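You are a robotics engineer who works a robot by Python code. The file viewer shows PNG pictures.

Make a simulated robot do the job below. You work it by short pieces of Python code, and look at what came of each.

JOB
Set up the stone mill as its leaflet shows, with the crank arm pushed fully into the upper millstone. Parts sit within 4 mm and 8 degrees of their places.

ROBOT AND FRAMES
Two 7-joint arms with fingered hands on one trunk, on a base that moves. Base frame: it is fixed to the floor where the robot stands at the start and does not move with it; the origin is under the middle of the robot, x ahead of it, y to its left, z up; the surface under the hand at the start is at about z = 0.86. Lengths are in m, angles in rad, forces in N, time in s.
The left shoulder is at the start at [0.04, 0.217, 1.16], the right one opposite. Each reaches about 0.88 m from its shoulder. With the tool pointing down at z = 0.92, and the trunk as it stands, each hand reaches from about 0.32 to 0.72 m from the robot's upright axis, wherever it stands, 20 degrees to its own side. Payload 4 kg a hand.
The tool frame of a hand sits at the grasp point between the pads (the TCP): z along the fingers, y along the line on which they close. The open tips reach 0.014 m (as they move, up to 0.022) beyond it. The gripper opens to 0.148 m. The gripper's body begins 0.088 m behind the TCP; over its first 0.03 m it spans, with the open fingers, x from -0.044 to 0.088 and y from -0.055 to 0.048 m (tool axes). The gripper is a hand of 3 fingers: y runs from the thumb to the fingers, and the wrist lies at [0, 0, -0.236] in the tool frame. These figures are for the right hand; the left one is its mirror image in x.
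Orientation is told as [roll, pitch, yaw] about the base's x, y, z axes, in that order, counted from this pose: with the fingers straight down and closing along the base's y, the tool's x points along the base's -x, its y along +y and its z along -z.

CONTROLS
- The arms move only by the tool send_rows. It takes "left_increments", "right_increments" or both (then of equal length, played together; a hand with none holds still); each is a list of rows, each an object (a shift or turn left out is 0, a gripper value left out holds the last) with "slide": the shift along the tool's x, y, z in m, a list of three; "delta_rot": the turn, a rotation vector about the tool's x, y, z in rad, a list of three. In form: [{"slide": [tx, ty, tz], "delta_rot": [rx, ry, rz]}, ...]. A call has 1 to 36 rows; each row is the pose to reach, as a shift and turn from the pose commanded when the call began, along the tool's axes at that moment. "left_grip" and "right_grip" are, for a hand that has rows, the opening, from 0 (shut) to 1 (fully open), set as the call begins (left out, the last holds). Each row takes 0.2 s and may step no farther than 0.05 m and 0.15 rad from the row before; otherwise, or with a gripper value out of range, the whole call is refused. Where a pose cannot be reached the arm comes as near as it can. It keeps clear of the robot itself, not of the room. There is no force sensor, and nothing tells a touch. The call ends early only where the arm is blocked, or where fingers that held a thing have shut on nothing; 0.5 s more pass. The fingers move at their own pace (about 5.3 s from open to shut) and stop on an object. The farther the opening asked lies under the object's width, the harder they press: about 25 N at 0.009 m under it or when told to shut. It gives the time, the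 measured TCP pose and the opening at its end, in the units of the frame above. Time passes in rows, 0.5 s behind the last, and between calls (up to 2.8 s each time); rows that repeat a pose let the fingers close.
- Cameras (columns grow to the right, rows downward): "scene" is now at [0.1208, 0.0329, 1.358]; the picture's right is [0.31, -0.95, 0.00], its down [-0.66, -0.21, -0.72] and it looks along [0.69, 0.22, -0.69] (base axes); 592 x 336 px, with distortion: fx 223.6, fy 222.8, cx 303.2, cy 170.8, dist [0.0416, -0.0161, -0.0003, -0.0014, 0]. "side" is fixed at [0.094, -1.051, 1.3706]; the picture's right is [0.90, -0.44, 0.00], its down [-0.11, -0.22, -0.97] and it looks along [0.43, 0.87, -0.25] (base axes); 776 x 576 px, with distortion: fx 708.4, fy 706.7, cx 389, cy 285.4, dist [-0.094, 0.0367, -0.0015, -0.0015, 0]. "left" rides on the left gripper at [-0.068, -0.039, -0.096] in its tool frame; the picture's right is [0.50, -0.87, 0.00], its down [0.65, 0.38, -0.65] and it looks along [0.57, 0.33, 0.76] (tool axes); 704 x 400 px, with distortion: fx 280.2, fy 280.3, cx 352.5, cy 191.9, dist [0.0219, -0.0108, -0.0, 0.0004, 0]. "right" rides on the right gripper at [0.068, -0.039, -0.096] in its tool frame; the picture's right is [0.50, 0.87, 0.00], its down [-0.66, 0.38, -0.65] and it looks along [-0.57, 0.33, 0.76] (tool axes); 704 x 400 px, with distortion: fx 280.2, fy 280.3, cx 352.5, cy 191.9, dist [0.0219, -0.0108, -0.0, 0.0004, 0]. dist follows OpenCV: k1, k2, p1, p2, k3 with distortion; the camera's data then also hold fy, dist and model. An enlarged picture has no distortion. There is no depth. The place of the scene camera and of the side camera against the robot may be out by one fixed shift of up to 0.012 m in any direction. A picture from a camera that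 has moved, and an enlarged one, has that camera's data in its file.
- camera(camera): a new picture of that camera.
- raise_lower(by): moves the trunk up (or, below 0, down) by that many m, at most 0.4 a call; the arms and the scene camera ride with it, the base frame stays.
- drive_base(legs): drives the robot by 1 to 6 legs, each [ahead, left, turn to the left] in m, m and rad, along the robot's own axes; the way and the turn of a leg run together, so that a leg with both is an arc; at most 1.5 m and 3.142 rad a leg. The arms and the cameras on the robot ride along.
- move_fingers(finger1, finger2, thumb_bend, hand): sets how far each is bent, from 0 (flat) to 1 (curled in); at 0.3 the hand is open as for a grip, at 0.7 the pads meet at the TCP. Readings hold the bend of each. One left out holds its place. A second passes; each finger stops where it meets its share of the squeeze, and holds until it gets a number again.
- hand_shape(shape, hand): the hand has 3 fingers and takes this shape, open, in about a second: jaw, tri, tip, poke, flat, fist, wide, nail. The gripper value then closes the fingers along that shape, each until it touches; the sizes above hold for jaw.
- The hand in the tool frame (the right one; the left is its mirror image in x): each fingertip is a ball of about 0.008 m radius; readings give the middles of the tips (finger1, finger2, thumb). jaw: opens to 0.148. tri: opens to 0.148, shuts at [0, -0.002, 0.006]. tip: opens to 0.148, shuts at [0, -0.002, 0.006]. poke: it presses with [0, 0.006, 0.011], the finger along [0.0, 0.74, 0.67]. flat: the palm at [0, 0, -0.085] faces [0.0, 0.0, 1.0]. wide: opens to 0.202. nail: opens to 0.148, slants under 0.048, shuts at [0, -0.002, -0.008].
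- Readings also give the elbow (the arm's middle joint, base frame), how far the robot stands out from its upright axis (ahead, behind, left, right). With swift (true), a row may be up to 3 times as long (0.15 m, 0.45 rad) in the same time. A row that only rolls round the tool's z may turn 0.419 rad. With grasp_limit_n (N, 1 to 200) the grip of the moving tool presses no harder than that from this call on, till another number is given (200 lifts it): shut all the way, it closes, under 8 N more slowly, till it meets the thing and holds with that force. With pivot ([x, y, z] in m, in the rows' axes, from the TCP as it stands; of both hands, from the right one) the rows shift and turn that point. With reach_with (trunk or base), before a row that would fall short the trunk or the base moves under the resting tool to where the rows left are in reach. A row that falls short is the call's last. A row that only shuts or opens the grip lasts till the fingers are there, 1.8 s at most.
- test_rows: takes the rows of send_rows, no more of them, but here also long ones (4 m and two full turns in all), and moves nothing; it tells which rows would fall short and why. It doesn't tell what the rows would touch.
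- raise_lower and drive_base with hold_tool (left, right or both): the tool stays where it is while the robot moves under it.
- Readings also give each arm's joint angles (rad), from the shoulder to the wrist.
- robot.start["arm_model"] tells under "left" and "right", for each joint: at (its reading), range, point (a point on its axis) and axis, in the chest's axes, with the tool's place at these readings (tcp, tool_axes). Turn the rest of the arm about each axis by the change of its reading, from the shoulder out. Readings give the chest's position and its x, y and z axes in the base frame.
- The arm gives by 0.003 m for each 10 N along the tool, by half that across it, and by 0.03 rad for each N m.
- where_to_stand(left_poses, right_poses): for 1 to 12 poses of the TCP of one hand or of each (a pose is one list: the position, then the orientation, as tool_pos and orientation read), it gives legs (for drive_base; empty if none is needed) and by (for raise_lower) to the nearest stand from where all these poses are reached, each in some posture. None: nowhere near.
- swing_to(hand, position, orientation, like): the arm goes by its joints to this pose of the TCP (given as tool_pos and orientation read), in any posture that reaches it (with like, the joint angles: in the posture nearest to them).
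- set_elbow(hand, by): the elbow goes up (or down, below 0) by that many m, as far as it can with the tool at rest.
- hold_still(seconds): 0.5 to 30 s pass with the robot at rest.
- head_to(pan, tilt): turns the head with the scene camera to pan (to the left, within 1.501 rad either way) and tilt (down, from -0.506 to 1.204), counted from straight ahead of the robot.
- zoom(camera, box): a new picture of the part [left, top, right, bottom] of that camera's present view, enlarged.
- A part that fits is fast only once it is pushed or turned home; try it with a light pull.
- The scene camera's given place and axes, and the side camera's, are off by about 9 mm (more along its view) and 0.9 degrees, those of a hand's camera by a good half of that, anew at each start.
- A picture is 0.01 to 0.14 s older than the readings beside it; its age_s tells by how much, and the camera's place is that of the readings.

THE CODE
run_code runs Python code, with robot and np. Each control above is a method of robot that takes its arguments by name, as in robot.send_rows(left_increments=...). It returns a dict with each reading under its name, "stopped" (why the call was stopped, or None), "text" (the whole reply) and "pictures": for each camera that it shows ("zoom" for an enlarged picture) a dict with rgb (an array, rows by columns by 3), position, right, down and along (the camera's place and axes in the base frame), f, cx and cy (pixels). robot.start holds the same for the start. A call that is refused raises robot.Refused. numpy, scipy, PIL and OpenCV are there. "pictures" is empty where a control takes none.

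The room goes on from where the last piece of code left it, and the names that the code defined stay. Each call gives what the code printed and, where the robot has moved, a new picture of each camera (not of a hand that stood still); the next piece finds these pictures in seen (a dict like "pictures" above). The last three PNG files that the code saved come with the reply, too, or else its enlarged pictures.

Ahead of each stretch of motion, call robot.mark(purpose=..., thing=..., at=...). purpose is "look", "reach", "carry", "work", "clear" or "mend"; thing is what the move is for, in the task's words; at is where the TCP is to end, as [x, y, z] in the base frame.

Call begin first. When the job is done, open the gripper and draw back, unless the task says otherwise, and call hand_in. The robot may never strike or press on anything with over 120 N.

Request:
begin()

```text
The code runs in /workdir/runs/start0.
time: 0.0
left_tool_pos: [0.4112, 0.3917, 1.2035]
left_orientation: [-0.001, -0.002, 0.0]
left_width: 0.148
left_shape: jaw
left_bend: [0.3, 0.3, 0.3]
left_fingertips: [[-0.0709, 0.0412, 0.0058], [0.0709, 0.0409, 0.0054], [0.0, -0.0828, 0.0058]]
left_joint angles: [-0.223, 2.45, 0.304, 1.607, -1.3, 1.834, -1.892]
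left_elbow: [0.1323, 0.4426, 1.4347]
right_tool_pos: [0.3825, 0.0142, 1.2292]
right_orientation: [-0.002, -0.001, 0.001]
right_width: 0.1478
right_shape: jaw
right_bend: [0.3, 0.3, 0.3]
right_fingertips: [[0.0711, 0.0414, 0.0057], [-0.0712, 0.0405, 0.0061], [0.0002, -0.0822, 0.0063]]
right_joint angles: [2.281, 0.182, -1.531, 1.525, -1.632, 2.173, 2.234]
right_elbow: [0.3155, -0.2526, 1.3989]
trunk travel left (down, up): [-0.331, 0.175]
robot x, y, heading: [-0.0, 0.0028, 0.001]
stands out: [0.506, 0.276, 0.52, 0.31]
chest position: [0.0035, 0.0021, 1.1597]
chest axes: [[1.0, 0.0, -0.0037], [0.0, 1.0, -0.0015], [0.0037, 0.0015, 1.0]]
head pan, tilt: [0.312, 0.757]
at 0 s; pictures: scene, right, left, side
```

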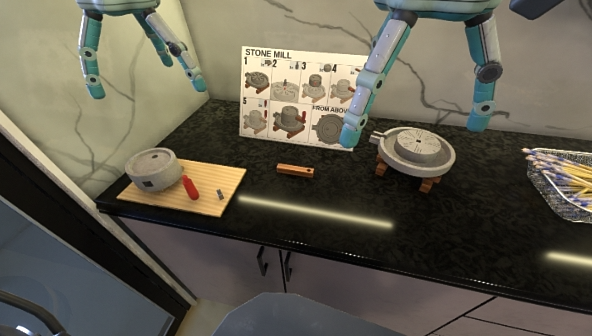

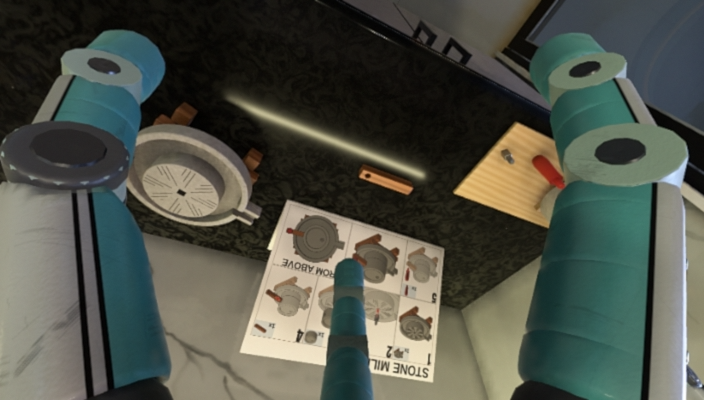

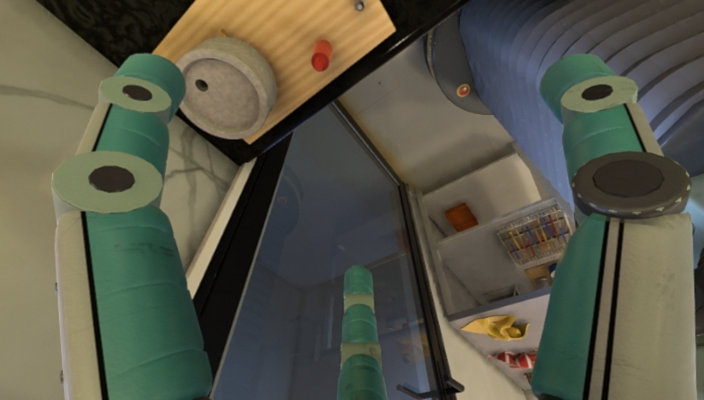

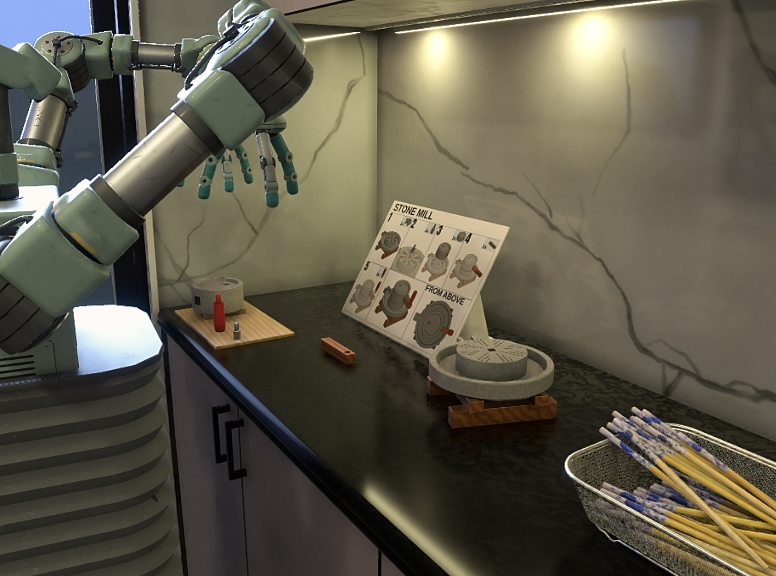

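```python
from PIL import Image
import cv2
def Z(cam,box,name=None):
    r=robot.zoom(camera=cam,box=box)
    p=r['pictures']['zoom']
    if name: Image.fromarray(p['rgb']).save(name)
    return p
p=Z('scene',[235,40,375,155],'a.png')
print(p['rgb'].shape,{k:v for k,v in p.items() if k!='rgb'})
p=Z('side',[335,190,520,370],'b.png')
p=Z('right',[235,190,455,390]); Image.fromarray(p['rgb'][::-1,::-1]).save('c.png')
print(robot.start.keys())
print({k:v for k,v in robot.start['pictures']['scene'].items() if k!='rgb'})
```

```text
(335, 592, 3) {'position': array([0.1208, 0.0329, 1.358 ]), 'right': array([ 3.067e-01, -9.518e-01,  3.000e-04]), 'down': array([-0.6563, -0.2117, -0.7242]), 'along': array([ 0.6893,  0.2219, -0.6896]), 'f': 657.3, 'cx': 290.4, 'cy': 380.9, 'age_s': 0.048}
dict_keys(['stopped', 'text', 'time', 'left_tool_pos', 'left_orientation', 'left_width', 'left_shape', 'left_bend', 'left_fingertips', 'left_joint angles', 'left_elbow', 'right_tool_pos', 'right_orientation', 'right_width', 'right_shape', 'right_bend', 'right_fingertips', 'right_joint angles', 'right_elbow', 'trunk travel left (down, up)', 'robot x, y, heading', 'stands out', 'chest position', 'chest axes', 'head pan, tilt', 'pictures', 'arm_model'])
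{'position': array([0.1208, 0.0329, 1.358 ]), 'right': array([ 3.067e-01, -9.518e-01,  3.000e-04]), 'down': array([-0.6563, -0.2117, -0.7242]), 'along': array([ 0.6893,  0.2219, -0.6896]), 'f': 223.6, 'cx': 303.2, 'cy': 170.8, 'fy': 222.8, 'dist': array([ 0.0416, -0.0161, -0.0003, -0.0014,  0.    ]), 'model': 'radial', 'age_s': 0.048}
at 0 s; pictures: a.png, b.png, c.png
```

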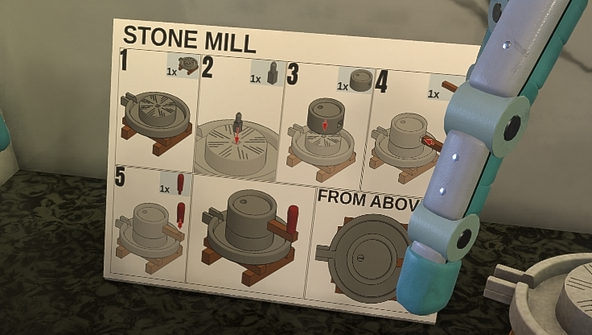

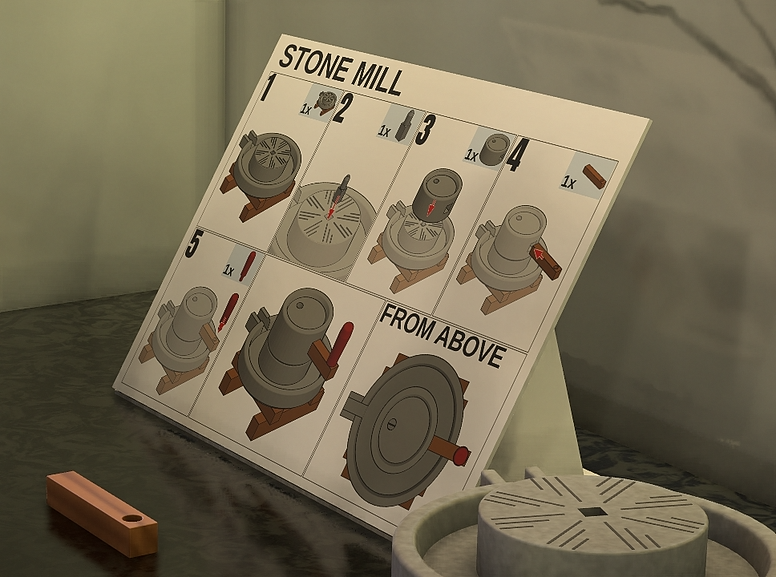

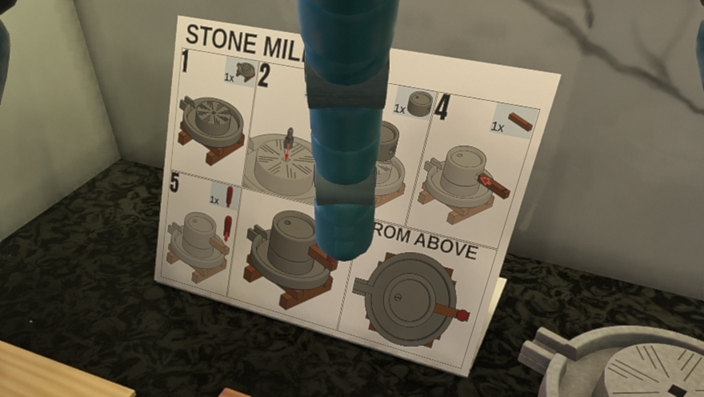

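```python
p=Z('scene',[260,50,335,105],'a.png')
p=Z('side',[375,215,490,290],'b.png')
p=Z('right',[275,205,350,275]); Image.fromarray(p['rgb'][::-1,::-1]).save('c.png')
```

```text
at 0 s; pictures: a.png, b.png, c.png
```

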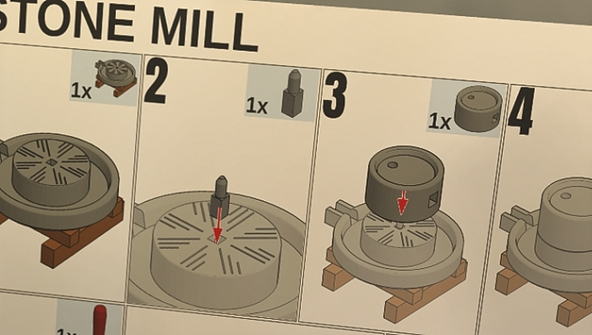

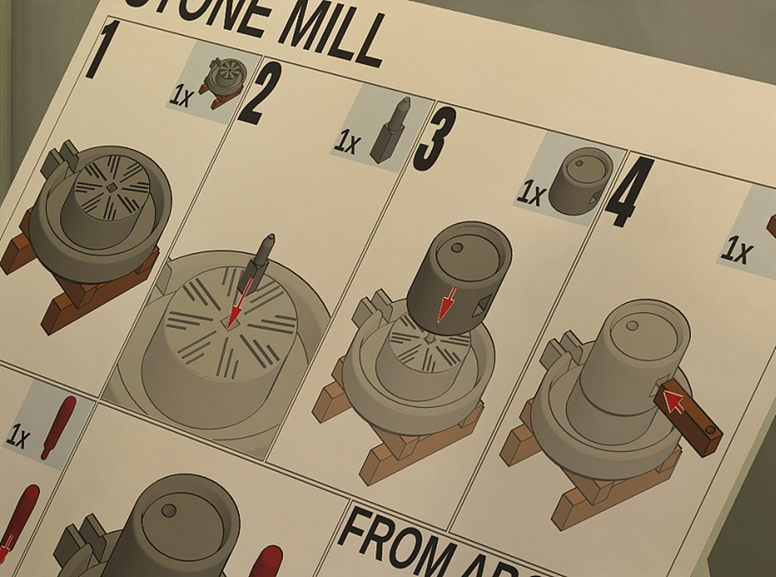

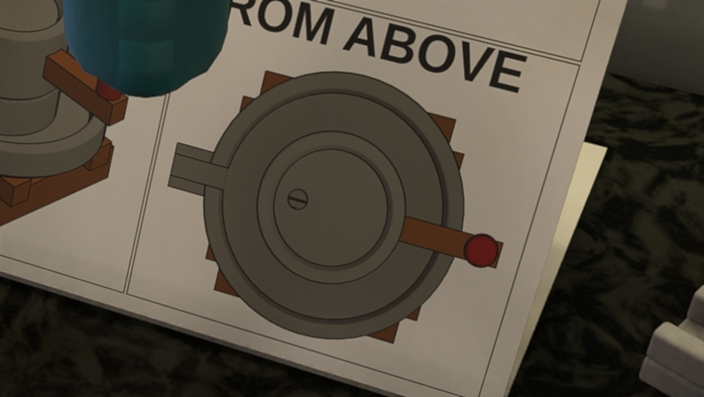

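```python
p=Z('scene',[115,135,245,220],'a.png')
p=Z('side',[165,265,295,360],'b.png')
p=Z('left',[160,0,400,150],'c.png')
```

```text
at 0 s; pictures: a.png, b.png, c.png
```

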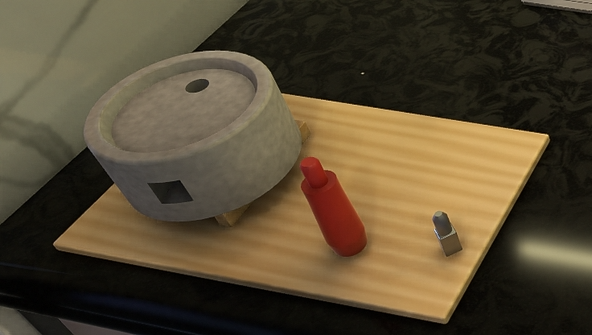

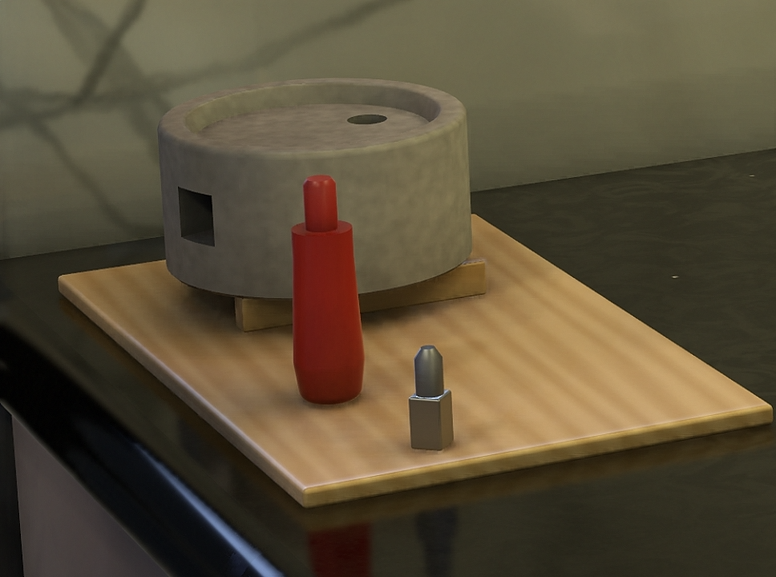

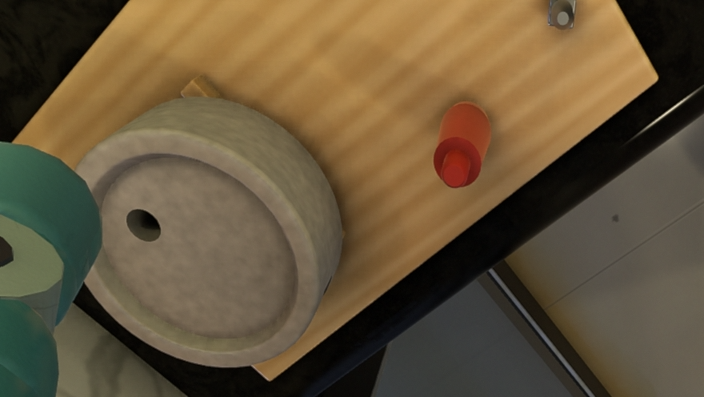

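```python
p=Z('scene',[360,115,470,200],'a.png')
p=Z('side',[415,320,565,435],'b.png')
p=Z('right',[115,95,275,235],'c.png')
```

```text
at 0 s; pictures: a.png, b.png, c.png
```

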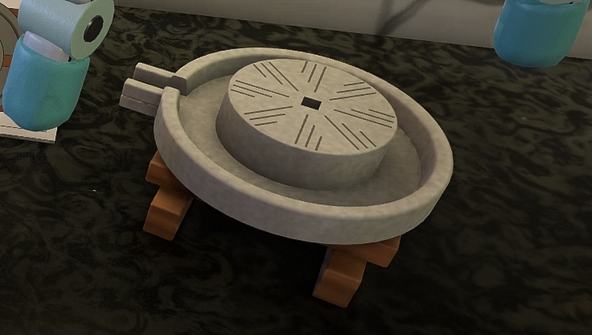

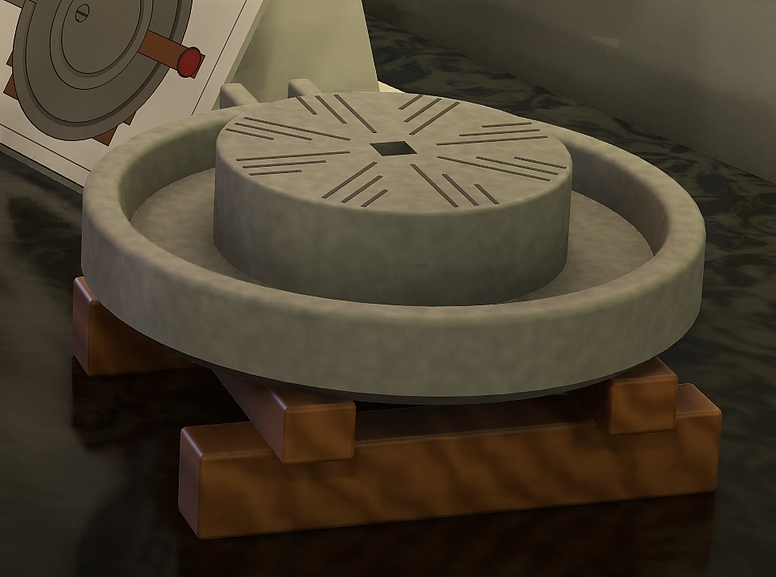

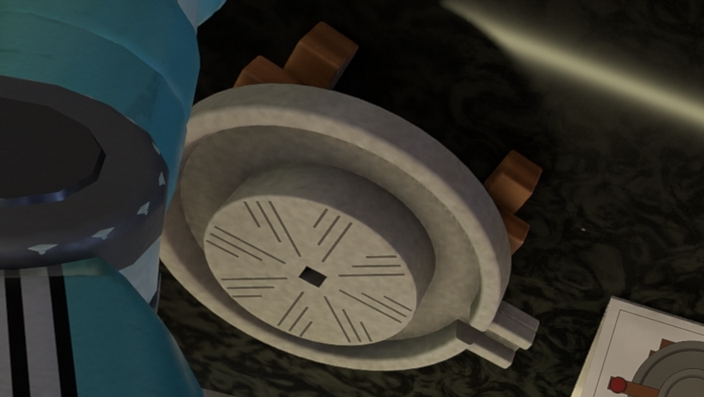

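```python
p=Z('scene',[238,92,310,142],'a.png')
p=Z('side',[310,325,370,375],'b.png')
p=Z('right',[345,155,425,205],'c.png')
```

```text
at 0 s; pictures: a.png, b.png, c.png
```

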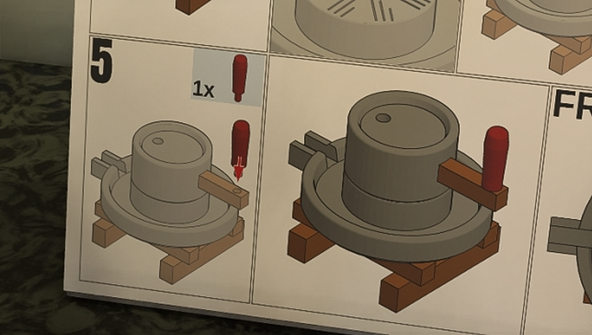

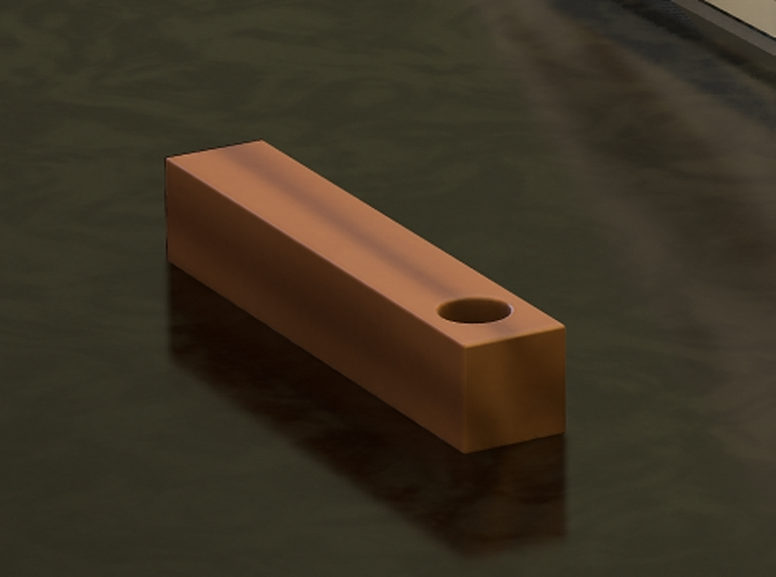

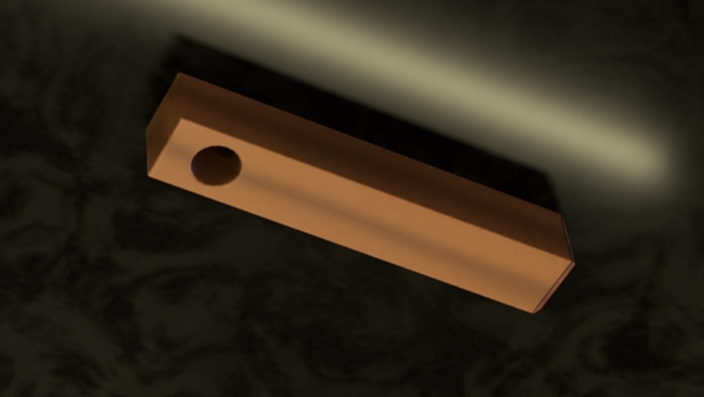

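```python
from scipy.spatial.transform import Rotation as Rot
from scipy.optimize import least_squares
P={}
state={'r':robot.start}
def ZZ(key,cam,box,name=None):
    r=robot.zoom(camera=cam,box=box)
    p=dict(r['pictures']['zoom']); p['cam']=cam; p['state']=state['r']
    P[key]=p
    if name: Image.fromarray(p['rgb']).save(name)
    return p
def ray0(p,u,v):
    d=p['along']+p['right']*(u-p['cx'])/p['f']+p['down']*(v-p['cy'])/p.get('fy',p['f'])
    return p['position'],d/np.linalg.norm(d)
def tri(rays):
    A=np.zeros((3,3));b=np.zeros(3)
    for o,d in rays:
        M=np.eye(3)-np.outer(d,d);A+=M;b+=M@o
    X=np.linalg.solve(A,b)
    return X,[float(np.linalg.norm(np.cross(X-o,d))) for o,d in rays]
ZZ('s_board','scene',[115,135,245,220]); ZZ('d_board','side',[165,265,295,360]); ZZ('l_board','left',[160,0,400,150])
ZZ('s_mill','scene',[360,115,470,200]); ZZ('d_mill','side',[415,320,565,435]); ZZ('r_mill','right',[115,95,275,235])
ZZ('d_arm','side',[310,325,370,375]); ZZ('r_arm','right',[345,155,425,205])
ZZ('s_leaf','scene',[235,40,375,155]); ZZ('d_leaf','side',[335,190,520,370]); 
ZZ('r_leaf','right',[235,190,455,390],'a.png')
ZZ('s_arm','scene',[265,152,325,188],'b.png')
ZZ('r_board','right',[445,115,585,235],'c.png')
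print(robot.start['arm_model'])
r=robot.zoom(camera='scene',box=[265,152,325,188]);print(r['text'])
```

```text
{'left': {'at': [-0.22288, 2.45114, 0.30439, 1.60675, -1.30027, 1.83504, -1.89229], 'range': [[-1.15192, 2.96706], [-0.40143, 2.56563], [-2.56563, 2.56563], [0.03491, 2.51327], [-2.86234, 2.86234], [-2.86234, 2.86234], [-3.00197, 3.00197]], 'point': [[0.0358, 0.1447, 0.0012], [0.0358, 0.2148, 0.0013], [0.0541, 0.2845, 0.0838], [0.1262, 0.4401, 0.2758], [0.2182, 0.4364, 0.2941], [0.4007, 0.3884, 0.2849], [0.401, 0.3885, 0.2299]], 'axis': [[0.0, -1.0, -0.0015], [0.9761, 0.0003, -0.2175], [-0.1677, -0.6357, -0.7535], [0.1604, 0.7366, -0.6571], [-0.9661, 0.2537, 0.0486], [-0.2771, 0.8205, 0.5], [-0.0065, -0.002, 1.0]], 'slides': [False, False, False, False, False, False, False], 'tcp': [0.4022, 0.3889, 0.0493], 'tool_axes': [[-1.0, -0.0002, -0.0065], [-0.0002, 1.0, 0.002], [0.0065, 0.002, -1.0]]}, 'right': {'at': [2.28097, 0.18082, -1.53118, 1.52629, -1.63258, 2.17293, 2.23489], 'range': [[-1.15192, 2.96706], [-0.40143, 2.56563], [-2.56563, 2.56563], [0.03491, 2.51327], [-2.86234, 2.86234], [-2.86234, 2.86234], [-3.00197, 3.00197]], 'point': [[0.0358, -0.1481, 0.0007], [0.0358, -0.2183, 0.0006], [0.1172, -0.2381, 0.0712], [0.3106, -0.2548, 0.2403], [0.3455, -0.175, 0.2752], [0.3725, 0.0089, 0.3087], [0.3728, 0.009, 0.2537]], 'axis': [[0.0, -1.0, -0.0015], [0.6548, 0.0011, -0.7558], [0.7435, -0.1808, 0.6438], [-0.6597, -0.0401, 0.7505], [0.1429, 0.9737, 0.1776], [-0.5309, 0.6831, -0.5015], [0.0055, 0.0024, -1.0]], 'slides': [False, False, False, False, False, False, False], 'tcp': [0.3738, 0.0095, 0.0731], 'tool_axes': [[-1.0, 0.0, -0.0055], [0.0, 1.0, 0.0024], [0.0055, 0.0024, -1.0]]}}
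9.28 times; it has an f, cx and cy of its own
at 0 s; pictures: a.png, b.png, c.png
```

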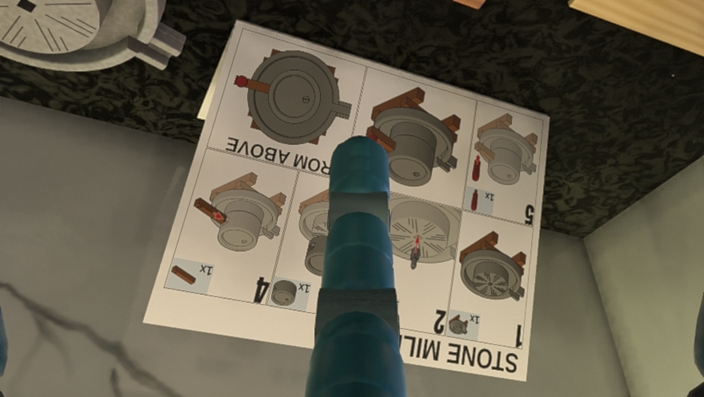

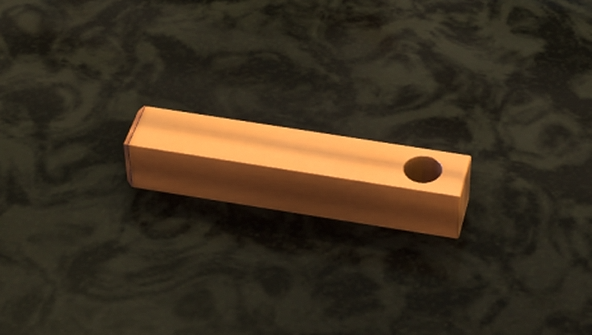

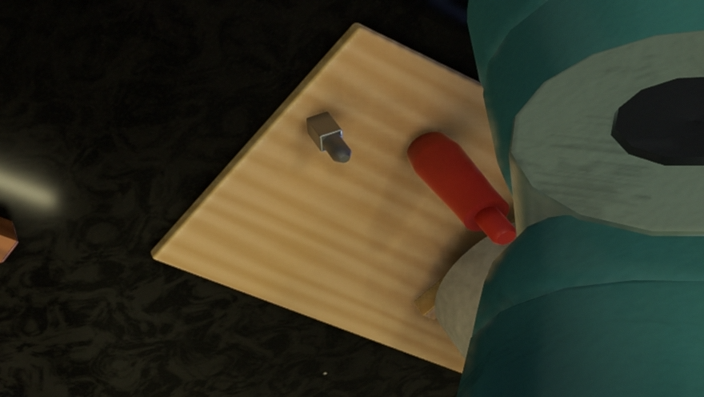

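```python
OBS={
'A1':[('s_arm',461,197),('d_arm',467,346),('r_arm',181,119)],
'A2':[('s_arm',471,155),('d_arm',565,326),('r_arm',148,176)],
'A3':[('s_arm',127,145),('d_arm',167,158),('r_arm',572,262)],
'A4':[('s_arm',146,106),('d_arm',263,140),('r_arm',535,313)],
'A1b':[('s_arm',458,238),('d_arm',466,453),('r_arm',179,72)],
'Ah':[('s_arm',422.5,169.5),('d_arm',474.5,310),('r_arm',216.5,165.5)],
'Mh':[('s_mill',311.5,103.5),('d_mill',393.5,148.5),('r_mill',313,277)],
'LTL':[('s_leaf',113,19),('d_leaf',281,34),('r_leaf',526,381)],
'LTR':[('d_leaf',650,119),('r_leaf',143,322)],
'LBL':[('s_leaf',104,277),('d_leaf',112,388),('r_leaf',549,116)],
'Bnr':[('s_board',446,319),('d_board',304,492),('l_board',658,78),('r_board',358,25)],
'Bfr':[('s_board',549,135),('d_board',772,405),('r_board',153,257)],
'Bnl':[('s_board',54,243),('d_board',59,277),('l_board',270,380)],
'pin':[('s_board',439,214),('d_board',428,347),('l_board',563,18),('r_board',343,157)],
'han':[('s_board',310,162),('d_board',320,178),('l_board',455,175)],
'feed':[('s_board',197,86),('d_board',367,119),('l_board',143.5,225)],
'sp1':[('s_board',362,73),('d_board',675,277),('r_board',325,373)],
'sp2':[('s_mill',94,190),('r_mill',584,229)],
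}
CAMS=['scene','side','left','right']
CORR={c:np.zeros(6) for c in CAMS}
def campose(p,corr=None):
    c=(corr or CORR)[p['cam']]
    R=np.stack([p['right'],p['down'],p['along']],1)
    U,_,Vt=np.linalg.svd(R);R=U@Vt
    return p['position']+R@c[:3], R@Rot.from_rotvec(c[3:]).as_matrix()
def proj(p,X,corr=None):
    o,R=campose(p,corr); q=(np.atleast_2d(X)-o)@R
    x=q[:,0]/q[:,2];y=q[:,1]/q[:,2]
    if 'dist' in p:
        k1,k2,p1,p2,k3=p['dist'];r2=x*x+y*y;s=1+k1*r2+k2*r2*r2+k3*r2**3
        x,y=x*s+2*p1*x*y+p2*(r2+2*x*x),y*s+p1*(r2+2*y*y)+2*p2*x*y
    out=np.stack([p['cx']+p['f']*x,p['cy']+p.get('fy',p['f'])*y],1)
    return out[0] if np.ndim(X)==1 else out
def ray(p,u,v):
    if isinstance(p,str): p=P[p]
    o,R=campose(p)
    if 'dist' in p:
        K=np.array([[p['f'],0,p['cx']],[0,p['fy'],p['cy']],[0,0,1]])
        x,y=cv2.undistortPoints(np.array([[[u,v]]],float),K,np.array(p['dist']))[0,0]
    else: x,y=(u-p['cx'])/p['f'],(v-p['cy'])/p['f']
    d=R@np.array([x,y,1]);return o,d/np.linalg.norm(d)
def onz(p,u,v,z):
    o,d=ray(p,u,v);return o+d*(z-o[2])/d[2]
def T(*obs): 
    X,e=tri([ray(*o) for o in obs]);return X,np.round(e,4)
np.set_printoptions(precision=4,suppress=True,linewidth=150)
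def BA(extra=None,verbose=True):
    names=list(OBS)
    x0=np.concatenate([np.concatenate([CORR[c] for c in CAMS])]+[T(*OBS[n])[0] for n in names])
    def un(x):
        return {c:x[6*i:6*i+6] for i,c in enumerate(CAMS)},{n:x[24+3*i:27+3*i] for i,n in enumerate(names)}
    def f(x):
        co,pt=un(x);res=[]
        for n in names:
            for k,u,v in OBS[n]:
                res+=list((proj(P[k],pt[n],co)-[u,v])/np.hypot(1.2,P[k]['f']*0.0006))
        for c in CAMS:
            s=[.006,.006,.008,.009,.009,.009] if c in('scene','side') else [.003,.003,.004,.005,.005,.005]
            res+=list(co[c]/s)
        if extra: res+=extra(pt,co)
        return np.array(res)
    s=least_squares(f,x0,loss='soft_l1',f_scale=2,x_scale=0.01)
    co,pt=un(s.x)
    CORR.update(co)
    if verbose:
        print('cost',s.cost)
        for c in CAMS: print(c,co[c])
        for n in names: print(n,pt[n],[tuple(np.round(proj(P[k],pt[n])-[u,v],1).tolist()) for k,u,v in OBS[n]])
    return pt
for n in OBS: print(n,*T(*OBS[n]))
def ex(pt,co):
    z=lambda n:pt[n][2]
    return [(z('sp1')-z('sp2'))/.0005,(z('sp1')-z('A1b'))/.0005,(z('Bnr')-z('Bfr'))/.0005,(z('Bnr')-z('Bnl'))/.0005,(z('A1')-z('A3'))/.0003,(z('A2')-z('A4'))/.0003,(z('LTL')-z('LTR'))/.0005]
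pt=BA(ex)
```

```text
A1 [0.5869 0.1506 0.894 ] [0.003  0.0091 0.0066]
A2 [0.6063 0.1529 0.8939] [0.0025 0.0089 0.0069]
A3 [0.5745 0.2603 0.8961] [0.0035 0.0093 0.0069]
A4 [0.5936 0.2621 0.8962] [0.0028 0.0094 0.0074]
A1b [0.5865 0.1507 0.8751] [0.0029 0.0089 0.0067]
Ah [0.5947 0.1657 0.8943] [0.0029 0.0092 0.0068]
Mh [ 0.7377 -0.1235  0.9672] [0.0019 0.008  0.0062]
LTL [0.8623 0.4895 1.1352] [0.0005 0.0111 0.0111]
LTR [0.9099 0.0741 1.1314] [0.008 0.008]
LBL [0.7036 0.4626 0.884 ] [0.0032 0.0103 0.0096]
Bnr [0.3766 0.3396 0.8799] [0.003  0.0094 0.0063 0.0097]
Bfr [0.547  0.3489 0.8877] [0.0041 0.0095 0.0072]
Bnl [0.3467 0.6268 0.8902] [0.0059 0.0048 0.003 ]
pin [0.4283 0.3668 0.9177] [0.0027 0.0102 0.0055 0.0099]
han [0.41   0.4339 0.97  ] [0.0072 0.0063 0.0022]
feed [0.46   0.5744 0.9554] [0.0065 0.006  0.0008]
sp1 [0.57   0.5381 0.8834] [0.0049 0.0095 0.0083]
sp2 [0.6827 0.015  0.8852] [0.0017 0.0017]
cost 6.596799427371717
scene [-0.0033  0.001   0.0026 -0.0069 -0.0009 -0.0085]
side [-0.0044  0.0027 -0.0043 -0.0102 -0.0015 -0.0088]
left [ 0.0012  0.0004 -0.0017 -0.0013  0.0005  0.0016]
right [-0.0004  0.0014  0.0023 -0.0018  0.0026 -0.0004]
A1 [0.5915 0.1578 0.8774] [(-0.5, -0.8), (-0.3, 1.5), (-0.3, -0.5)]
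A2 [0.6108 0.1599 0.8779] [(-0.0, 0.4), (0.4, -1.5), (-0.1, 0.1)]
A3 [0.5796 0.2713 0.8774] [(0.3, -0.6), (-0.2, 0.5), (0.3, -0.3)]
A4 [0.5988 0.273  0.8779] [(-1.6, 0.0), (-2.1, -1.2), (-1.7, -0.2)]
A1b [0.5911 0.1578 0.8581] [(0.2, 0.2), (-0.5, 0.7), (0.1, 0.3)]
Ah [0.5994 0.1733 0.8777] [(0.2, -0.1), (-0.5, 0.6), (0.1, 0.1)]
Mh [ 0.7406 -0.1206  0.9582] [(0.1, -0.0), (0.3, -0.3), (0.2, -0.2)]
LTL [0.8621 0.4975 1.1245] [(0.3, -0.1), (0.5, -0.1), (0.6, -0.3)]
LTR [0.9069 0.0766 1.1245] [(0.0, -0.4), (0.0, -0.1)]
LBL [0.7114 0.4799 0.8633] [(0.1, 0.4), (0.1, -0.1), (0.1, 0.3)]
Bnr [0.3742 0.3434 0.8658] [(-0.1, -0.0), (0.9, -0.1), (0.5, 0.4), (-0.0, 0.5)]
Bfr [0.5528 0.3645 0.8658] [(-0.0, -0.1), (-0.4, 0.9), (-0.1, 0.2)]
Bnl [0.3413 0.6422 0.8659] [(-0.1, 0.8), (1.1, -0.2), (-0.2, 0.0)]
pin [0.4266 0.3714 0.9037] [(0.8, -0.1), (-0.3, 0.5), (-0.1, -0.1), (0.6, 0.1)]
han [0.4055 0.4392 0.9523] [(-0.3, -0.1), (-1.4, -0.1), (-0.0, -0.5)]
feed [0.4584 0.5894 0.9326] [(0.2, -0.2), (0.1, 0.4), (0.0, 0.2)]
sp1 [0.5776 0.5631 0.858 ] [(0.3, 0.2), (0.6, -0.5), (0.4, -0.0)]
sp2 [0.7069 0.0191 0.8581] [(0.3, 0.6), (0.1, 0.5)]
at 0 s; pictures: none, as the robot has not moved
```

```python
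def ZP(key,cam,X,half,name=None,pics=None):
    base=dict((pics or CUR)[cam]);base['cam']=cam
    u,v=proj(base,np.array(X,float));H,W=base['rgb'].shape[:2]
    hx=half*W/H
    box=[max(0,u-hx),max(0,v-half),min(W,u+hx),min(H,v+half)]
    return ZZ(key,cam,[int(round(b)) for b in box],name)
CUR=dict(robot.start['pictures'])
def mont(keys,name,cols=2):
    ims=[P[k]['rgb'] if isinstance(k,str) else k for k in keys]
    H=max(i.shape[0] for i in ims);W=max(i.shape[1] for i in ims)
    rows=(len(ims)+cols-1)//cols
    M=np.zeros((H*rows,W*cols,3),np.uint8)
    for i,im in enumerate(ims): M[H*(i//cols):H*(i//cols)+im.shape[0],W*(i%cols):W*(i%cols)+im.shape[1]]=im
    Image.fromarray(M).save(name)
pc=[.4266,.3714,.885]
ZP('s_pin','scene',pc,12,'a.png');ZP('d_pin','side',pc,18,'b.png');ZP('r_pin','right',pc,14,'c.png')
```

```text
at 0 s; pictures: a.png, b.png, c.png
```

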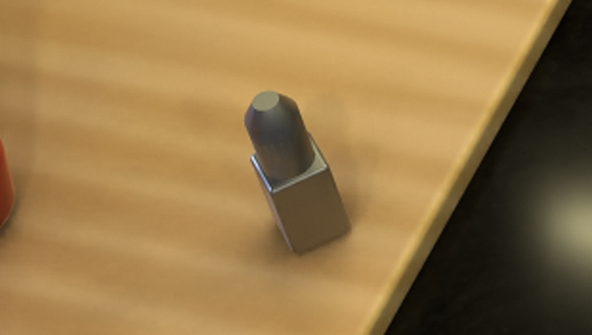

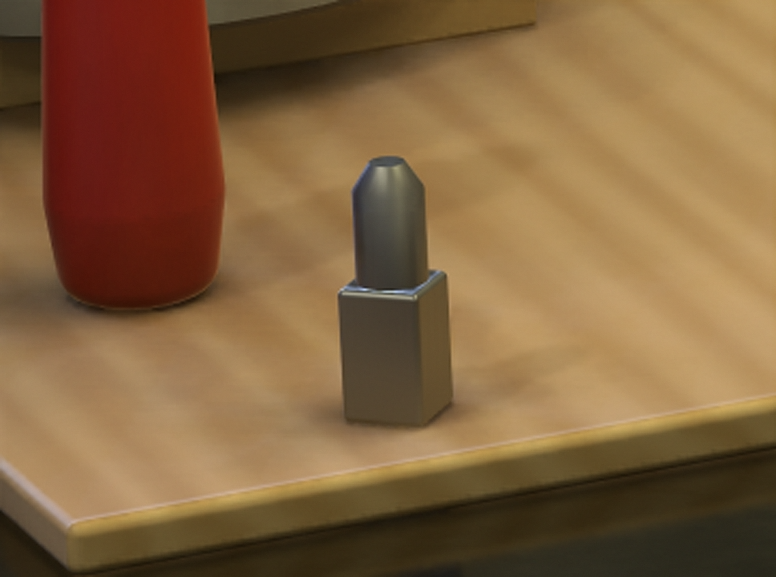

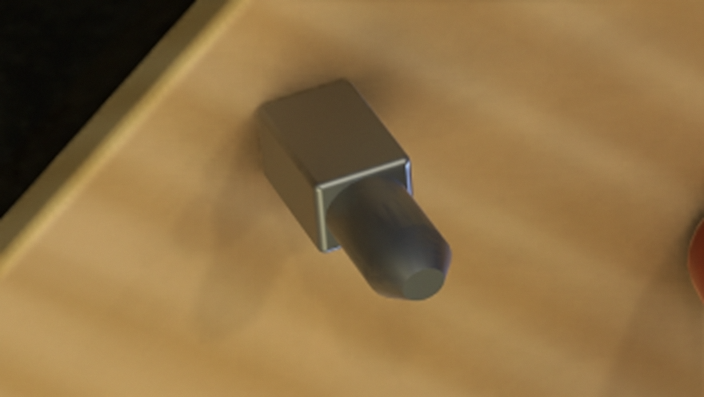

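```python
mc=pt['Mh']
ZP('s_mh','scene',mc,16,'a.png');ZP('d_mh','side',mc,28,'b.png');ZP('r_mh','right',mc,30,'c.png')
```

```text
at 0 s; pictures: a.png, b.png, c.png
```

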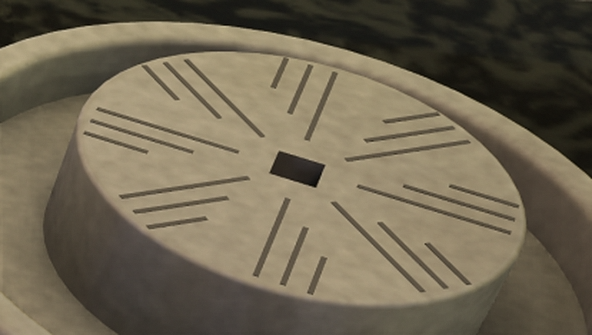

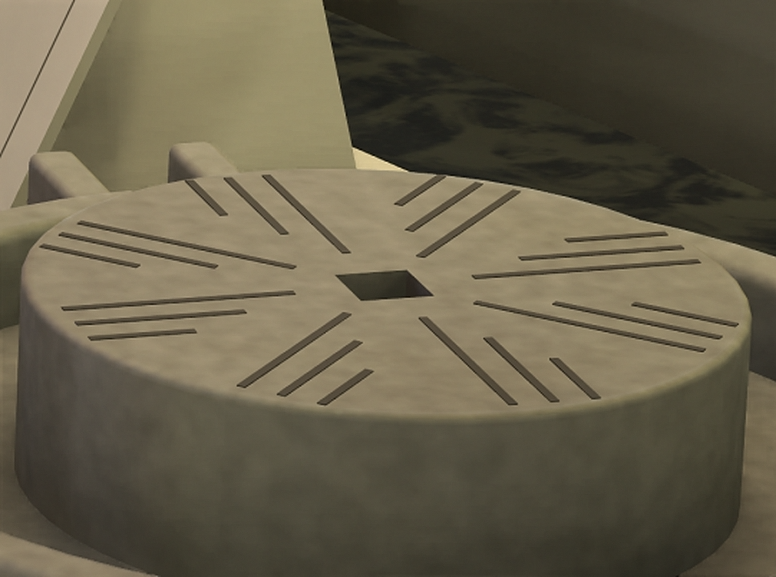

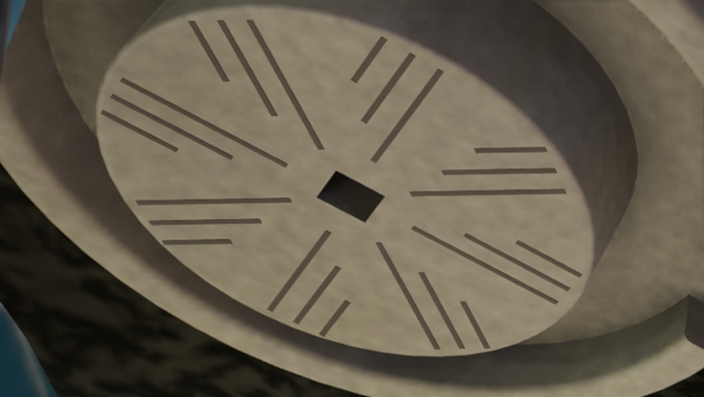

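```python
sc=[.43,.57,.91]
ZP('s_st','scene',sc,26,'a.png');ZP('d_st','side',sc,26,'b.png');ZP('d_han','side',[.4055,.4392,.91],24,'c.png')
```

```text
at 0 s; pictures: a.png, b.png, c.png
```

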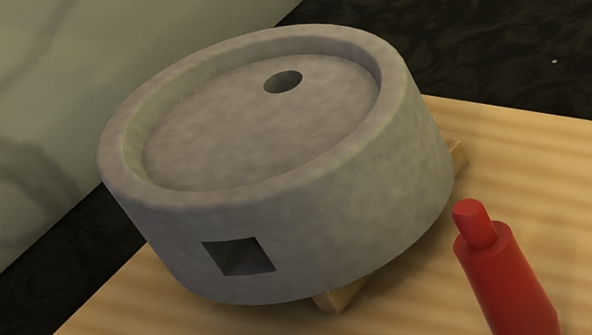

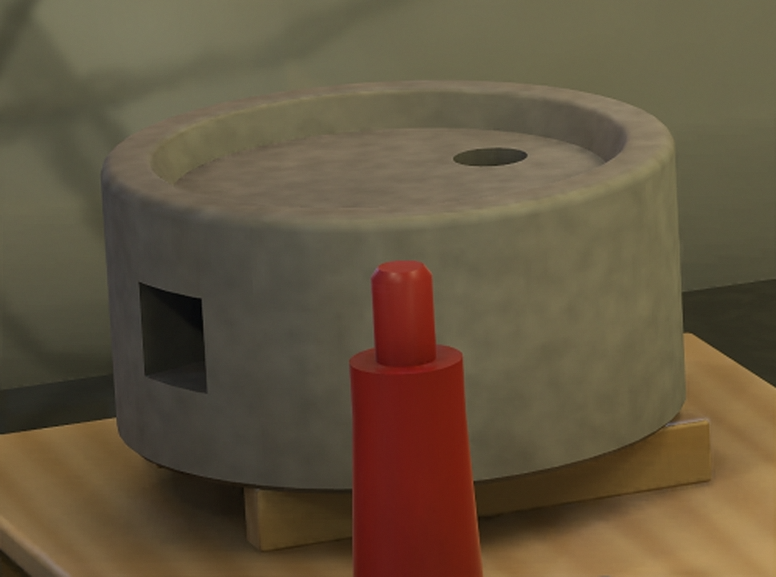

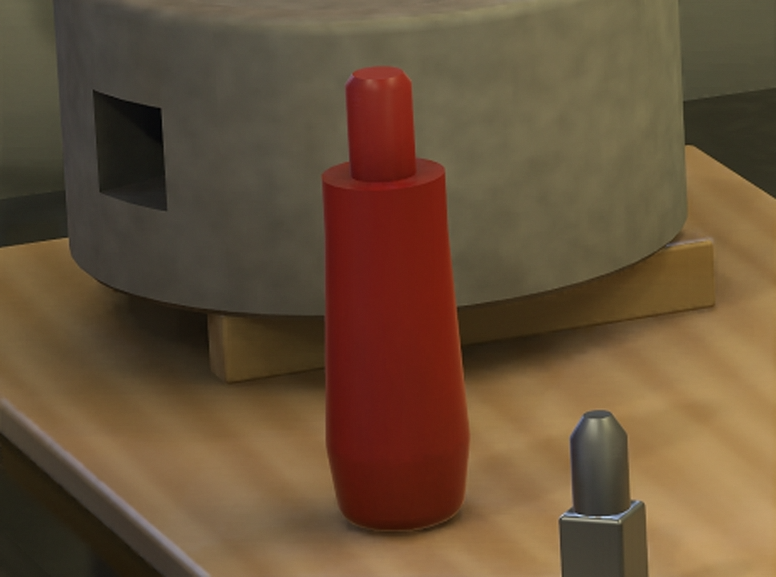

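```python
OBS.update({
'pin':[('s_pin',265.5,101),('d_pin',386.5,161),('l_board',563,18),('r_pin',423.5,284)],
'H1':[('s_mh',270,173),('d_mh',335,275),('r_mh',384.5,197)],   # near-left
'H2':[('s_mh',317,187),('d_mh',360,301),('r_mh',336,171)],   # near-right
'H3':[('s_mh',326,165),('d_mh',434,295),('r_mh',317,197)],   # far-right
'H4':[('s_mh',279,151),('d_mh',408,270),('r_mh',365,222)],   # far-left
'S1':[('s_st',201,242),('d_st',139,282)],
'S2':[('s_st',255,237),('d_st',202,298)],
'S3':[('s_st',277,270),('d_st',207,393)],
'S4':[('s_st',223,275),('d_st',144,375)],
'P1':[('s_pin',271,191),('d_pin',339,292),('r_pin',409,159)],
'P2':[('s_pin',329,167),('d_pin',416,297),('r_pin',317,187)],
'P3':[('d_pin',446,272),('r_pin',324,252)],
'P1b':[('s_pin',296,254),('d_pin',345,420),('r_pin',344,78)],
'P2b':[('s_pin',351,230),('d_pin',421,426),('r_pin',257,106)],
'han':[('s_st',468,207),('d_han',378,73),('l_board',455,175)],
'feed':[('s_st',283,82),('d_st',490.5,157),('l_board',143.5,225)],
'G1':[('s_mh',257,276),('d_mh',63,308),('r_mh',441,70)],
'G2':[('s_mh',511,232),('d_mh',514,404),('r_mh',122,80)],
'G3':[('s_mh',335,72),('d_mh',700,261),('r_mh',271,310)],
'G4':[('s_mh',97,109),('d_mh',266,175),('r_mh',557,302)],
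})
def ex(pt,co):
    z=lambda n:pt[n][2]
    return [(z('sp1')-z('sp2'))/.0005,(z('sp1')-z('A1b'))/.0005,(z('Bnr')-z('Bfr'))/.0005,(z('Bnr')-z('Bnl'))/.0005,(z('A1')-z('A3'))/.0003,(z('A2')-z('A4'))/.0003,(z('LTL')-z('LTR'))/.0005,(z('G1')-z('G3'))/.0003,(z('G2')-z('G4'))/.0003]
pt=BA(ex)
def ang(a,b): d=pt[b]-pt[a];return round(np.degrees(np.arctan2(d[1],d[0])),2),round(np.linalg.norm(d),4)
for a,b in [('H1','H4'),('H2','H3'),('H2','H1'),('H3','H4'),('G1','G3'),('G2','G4'),('P1','P2'),('P2','P3'),('P1b','P2b'),('P1b','P1'),('S2','S1'),('S3','S4'),('S3','S2'),('A1','A3'),('A2','A4'),('A1','A2')]: print(a,b,ang(a,b))
# handle profile
def atdist(k,u,v,X):
    o,d=ray(k,u,v);n=np.r_[(X-o)[:2],0];return o+d*((X-o)@n)/(d@n)
for (u0,u1,v) in [(355,402,73),(346,412,86),(322,445,175),(326,469,440),(336,465,495),(342,458,512)]:
    a=atdist('d_han',u0,v,pt['han']);b=atdist('d_han',u1,v,pt['han']);print('handle',np.linalg.norm(a-b).round(4),(a+b)/2)
for (u0,u1,v) in [(369,404,161),(353,425,190),(356,428,278)]:
    a=atdist('d_pin',u0,v,pt['pin']);b=atdist('d_pin',u1,v,pt['pin']);print('pin',np.linalg.norm(a-b).round(4),(a+b)/2)
```

```text
cost 8.692192144337946
scene [-0.0031  0.0007  0.0021 -0.0073 -0.0007 -0.008 ]
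side [-0.0046  0.002  -0.0039 -0.0103 -0.0015 -0.0089]
left [ 0.001   0.0003 -0.0013 -0.0015  0.0005  0.0019]
right [-0.0005  0.0012  0.0021 -0.0022  0.0026 -0.0009]
A1 [0.5912 0.1574 0.8781] [(-0.5, -1.0), (-0.5, 1.8), (-0.3, -0.6)]
A2 [0.6105 0.1595 0.8785] [(-0.1, 0.2), (0.2, -1.2), (-0.1, 0.0)]
A3 [0.5793 0.2707 0.8781] [(0.4, -0.6), (-0.5, 0.7), (0.4, -0.2)]
A4 [0.5984 0.2724 0.8786] [(-1.5, 0.1), (-2.3, -1.0), (-1.7, -0.1)]
A1b [0.5908 0.1573 0.8587] [(0.2, -0.0), (-0.7, 1.1), (0.1, 0.2)]
Ah [0.599  0.1728 0.8784] [(0.1, -0.2), (-0.7, 0.9), (0.1, 0.0)]
Mh [ 0.7401 -0.1208  0.9589] [(-0.2, -0.3), (0.2, -0.2), (-0.0, -0.3)]
LTL [0.8615 0.4967 1.125 ] [(0.2, 0.0), (0.4, -0.2), (0.4, -0.3)]
LTR [0.9064 0.0764 1.125 ] [(0.0, -0.4), (-0.0, -0.1)]
LBL [0.711  0.4791 0.864 ] [(0.1, 0.4), (0.1, -0.1), (0.1, 0.3)]
Bnr [0.3742 0.3434 0.866 ] [(-0.3, -0.0), (1.0, 0.6), (1.0, 0.1), (0.5, 1.1)]
Bfr [0.5527 0.3642 0.8661] [(-0.1, 0.1), (-0.2, 1.6), (-0.0, 0.3)]
Bnl [0.3414 0.6422 0.8661] [(-0.0, 0.9), (1.3, 0.1), (-0.3, 0.1)]
pin [0.4266 0.3719 0.9045] [(1.2, -0.6), (-1.1, -2.7), (-0.7, 0.4), (0.1, -1.1)]
han [0.4056 0.4393 0.9526] [(-0.6, 0.0), (-0.6, -0.3), (0.2, -0.6)]
feed [0.4584 0.5891 0.9331] [(-0.0, 0.0), (-0.0, -0.1), (0.0, -0.0)]
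sp1 [0.5773 0.5623 0.8587] [(0.3, 0.3), (0.5, -0.5), (0.4, 0.1)]
sp2 [0.7065 0.0187 0.8587] [(0.1, 0.5), (0.0, 0.4)]
H1 [ 0.7356 -0.1132  0.959 ] [(0.1, -0.3), (1.0, -0.9), (0.3, -0.4)]
H2 [ 0.7323 -0.1255  0.9592] [(-0.2, 0.2), (1.2, -1.7), (0.0, -0.3)]
H3 [ 0.7447 -0.1284  0.9589] [(-0.2, 0.0), (-0.4, 0.4), (-0.2, 0.1)]
H4 [ 0.7479 -0.1161  0.9587] [(0.5, 0.0), (-0.3, 0.6), (0.3, 0.2)]
S1 [0.3762 0.5595 0.9218] [(0.0, -0.0), (-0.1, 0.1)]
S2 [0.3853 0.5407 0.922 ] [(0.1, -0.2), (-0.8, 0.6)]
S3 [0.3856 0.5413 0.9012] [(-0.0, 0.1), (0.6, -0.4)]
S4 [0.3763 0.5608 0.901 ] [(-0.0, 0.1), (0.4, -0.3)]
P1 [0.419  0.3715 0.8862] [(-0.2, 0.4), (0.0, -1.9), (-0.4, 0.1)]
P2 [0.428  0.3644 0.8863] [(-0.7, -0.5), (-1.4, -1.3), (-0.9, -0.7)]
P3 [0.4347 0.374  0.8859] [(-1.4, 0.2), (-0.2, 0.1)]
P1b [0.4191 0.3713 0.8666] [(0.9, 0.5), (1.7, 1.8), (1.1, 0.7)]
P2b [0.428  0.3646 0.8666] [(0.3, -0.3), (0.0, 1.6), (0.4, -0.0)]
G1 [ 0.6851 -0.1083  0.959 ] [(-0.5, -0.1), (-0.4, 1.1), (-0.4, -0.0)]
G2 [ 0.7278 -0.1757  0.959 ] [(0.1, 0.3), (0.5, -0.1), (0.1, 0.1)]
G3 [ 0.7951 -0.1332  0.959 ] [(0.1, 0.5), (-0.5, -0.4), (-0.1, 0.4)]
G4 [ 0.7524 -0.0658  0.959 ] [(0.5, 0.1), (-0.6, 0.2), (0.2, 0.3)]
H1 H4 (np.float64(-13.57), np.float64(0.0127))
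H2 H3 (np.float64(-13.62), np.float64(0.0127))
H2 H1 (np.float64(75.34), np.float64(0.0127))
H3 H4 (np.float64(75.31), np.float64(0.0127))
G1 G3 (np.float64(-12.76), np.float64(0.1128))
G2 G4 (np.float64(77.33), np.float64(0.1126))
P1 P2 (np.float64(-38.48), np.float64(0.0114))
P2 P3 (np.float64(55.08), np.float64(0.0118))
P1b P2b (np.float64(-37.17), np.float64(0.0111))
P1b P1 (np.float64(130.03), np.float64(0.0196))
S2 S1 (np.float64(116.03), np.float64(0.021))
S3 S4 (np.float64(115.59), np.float64(0.0215))
S3 S2 (np.float64(-107.62), np.float64(0.0208))
A1 A3 (np.float64(95.98), np.float64(0.1139))
A2 A4 (np.float64(96.1), np.float64(0.1136))
A1 A2 (np.float64(6.16), np.float64(0.0194))
handle 0.0083 [0.4058 0.4392 0.9525]
handle 0.0117 [0.4057 0.4392 0.95  ]
handle 0.0219 [0.4057 0.4392 0.9331]
handle 0.0257 [0.4055 0.4393 0.8821]
handle 0.0232 [0.4055 0.4393 0.8714]
handle 0.0209 [0.4052 0.4393 0.8681]
pin 0.0048 [0.4267 0.3719 0.9041]
pin 0.0099 [0.4269 0.3719 0.8998]
pin 0.0099 [0.4267 0.3719 0.8868]
at 0 s; pictures: none, as the robot has not moved
```

```python
for c in CAMS:
    P[c+'0']=dict(robot.start['pictures'][c]);P[c+'0']['cam']=c
im=cv2.resize(P['scene0']['rgb'],None,fx=2,fy=2,interpolation=cv2.INTER_CUBIC)
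Image.fromarray((255*(im/255.)**0.6).astype(np.uint8)).save('a.png')
im=cv2.resize(P['side0']['rgb'],None,fx=1.5,fy=1.5,interpolation=cv2.INTER_CUBIC)
Image.fromarray((255*(im/255.)**0.6).astype(np.uint8)).save('b.png')
# rectify from-above panel
p=ZZ('r_above','right',[275,205,350,275])
e1=pt['LTR']-pt['LTL'];Wd=np.linalg.norm(e1);e1/=Wd;e2=pt['LBL']-pt['LTL'];Hh=np.linalg.norm(e2);e2/=Hh
print(Wd,Hh,e1@e2)
s=0.0002
uu,vv=np.meshgrid(np.arange(0.25,0.425,s),np.arange(0.15,0.305,s))
X=pt['LTL']+uu.reshape(-1,1)*e1+vv.reshape(-1,1)*e2
m=proj(p,X).reshape(*uu.shape,2).astype(np.float32)
Image.fromarray(cv2.remap(p['rgb'],m[...,0],m[...,1],cv2.INTER_CUBIC)).save('c.png')
```

```text
0.42265536007295484 0.30175998188617215 0.00491764007288685
at 0 s; pictures: a.png, b.png, c.png
```

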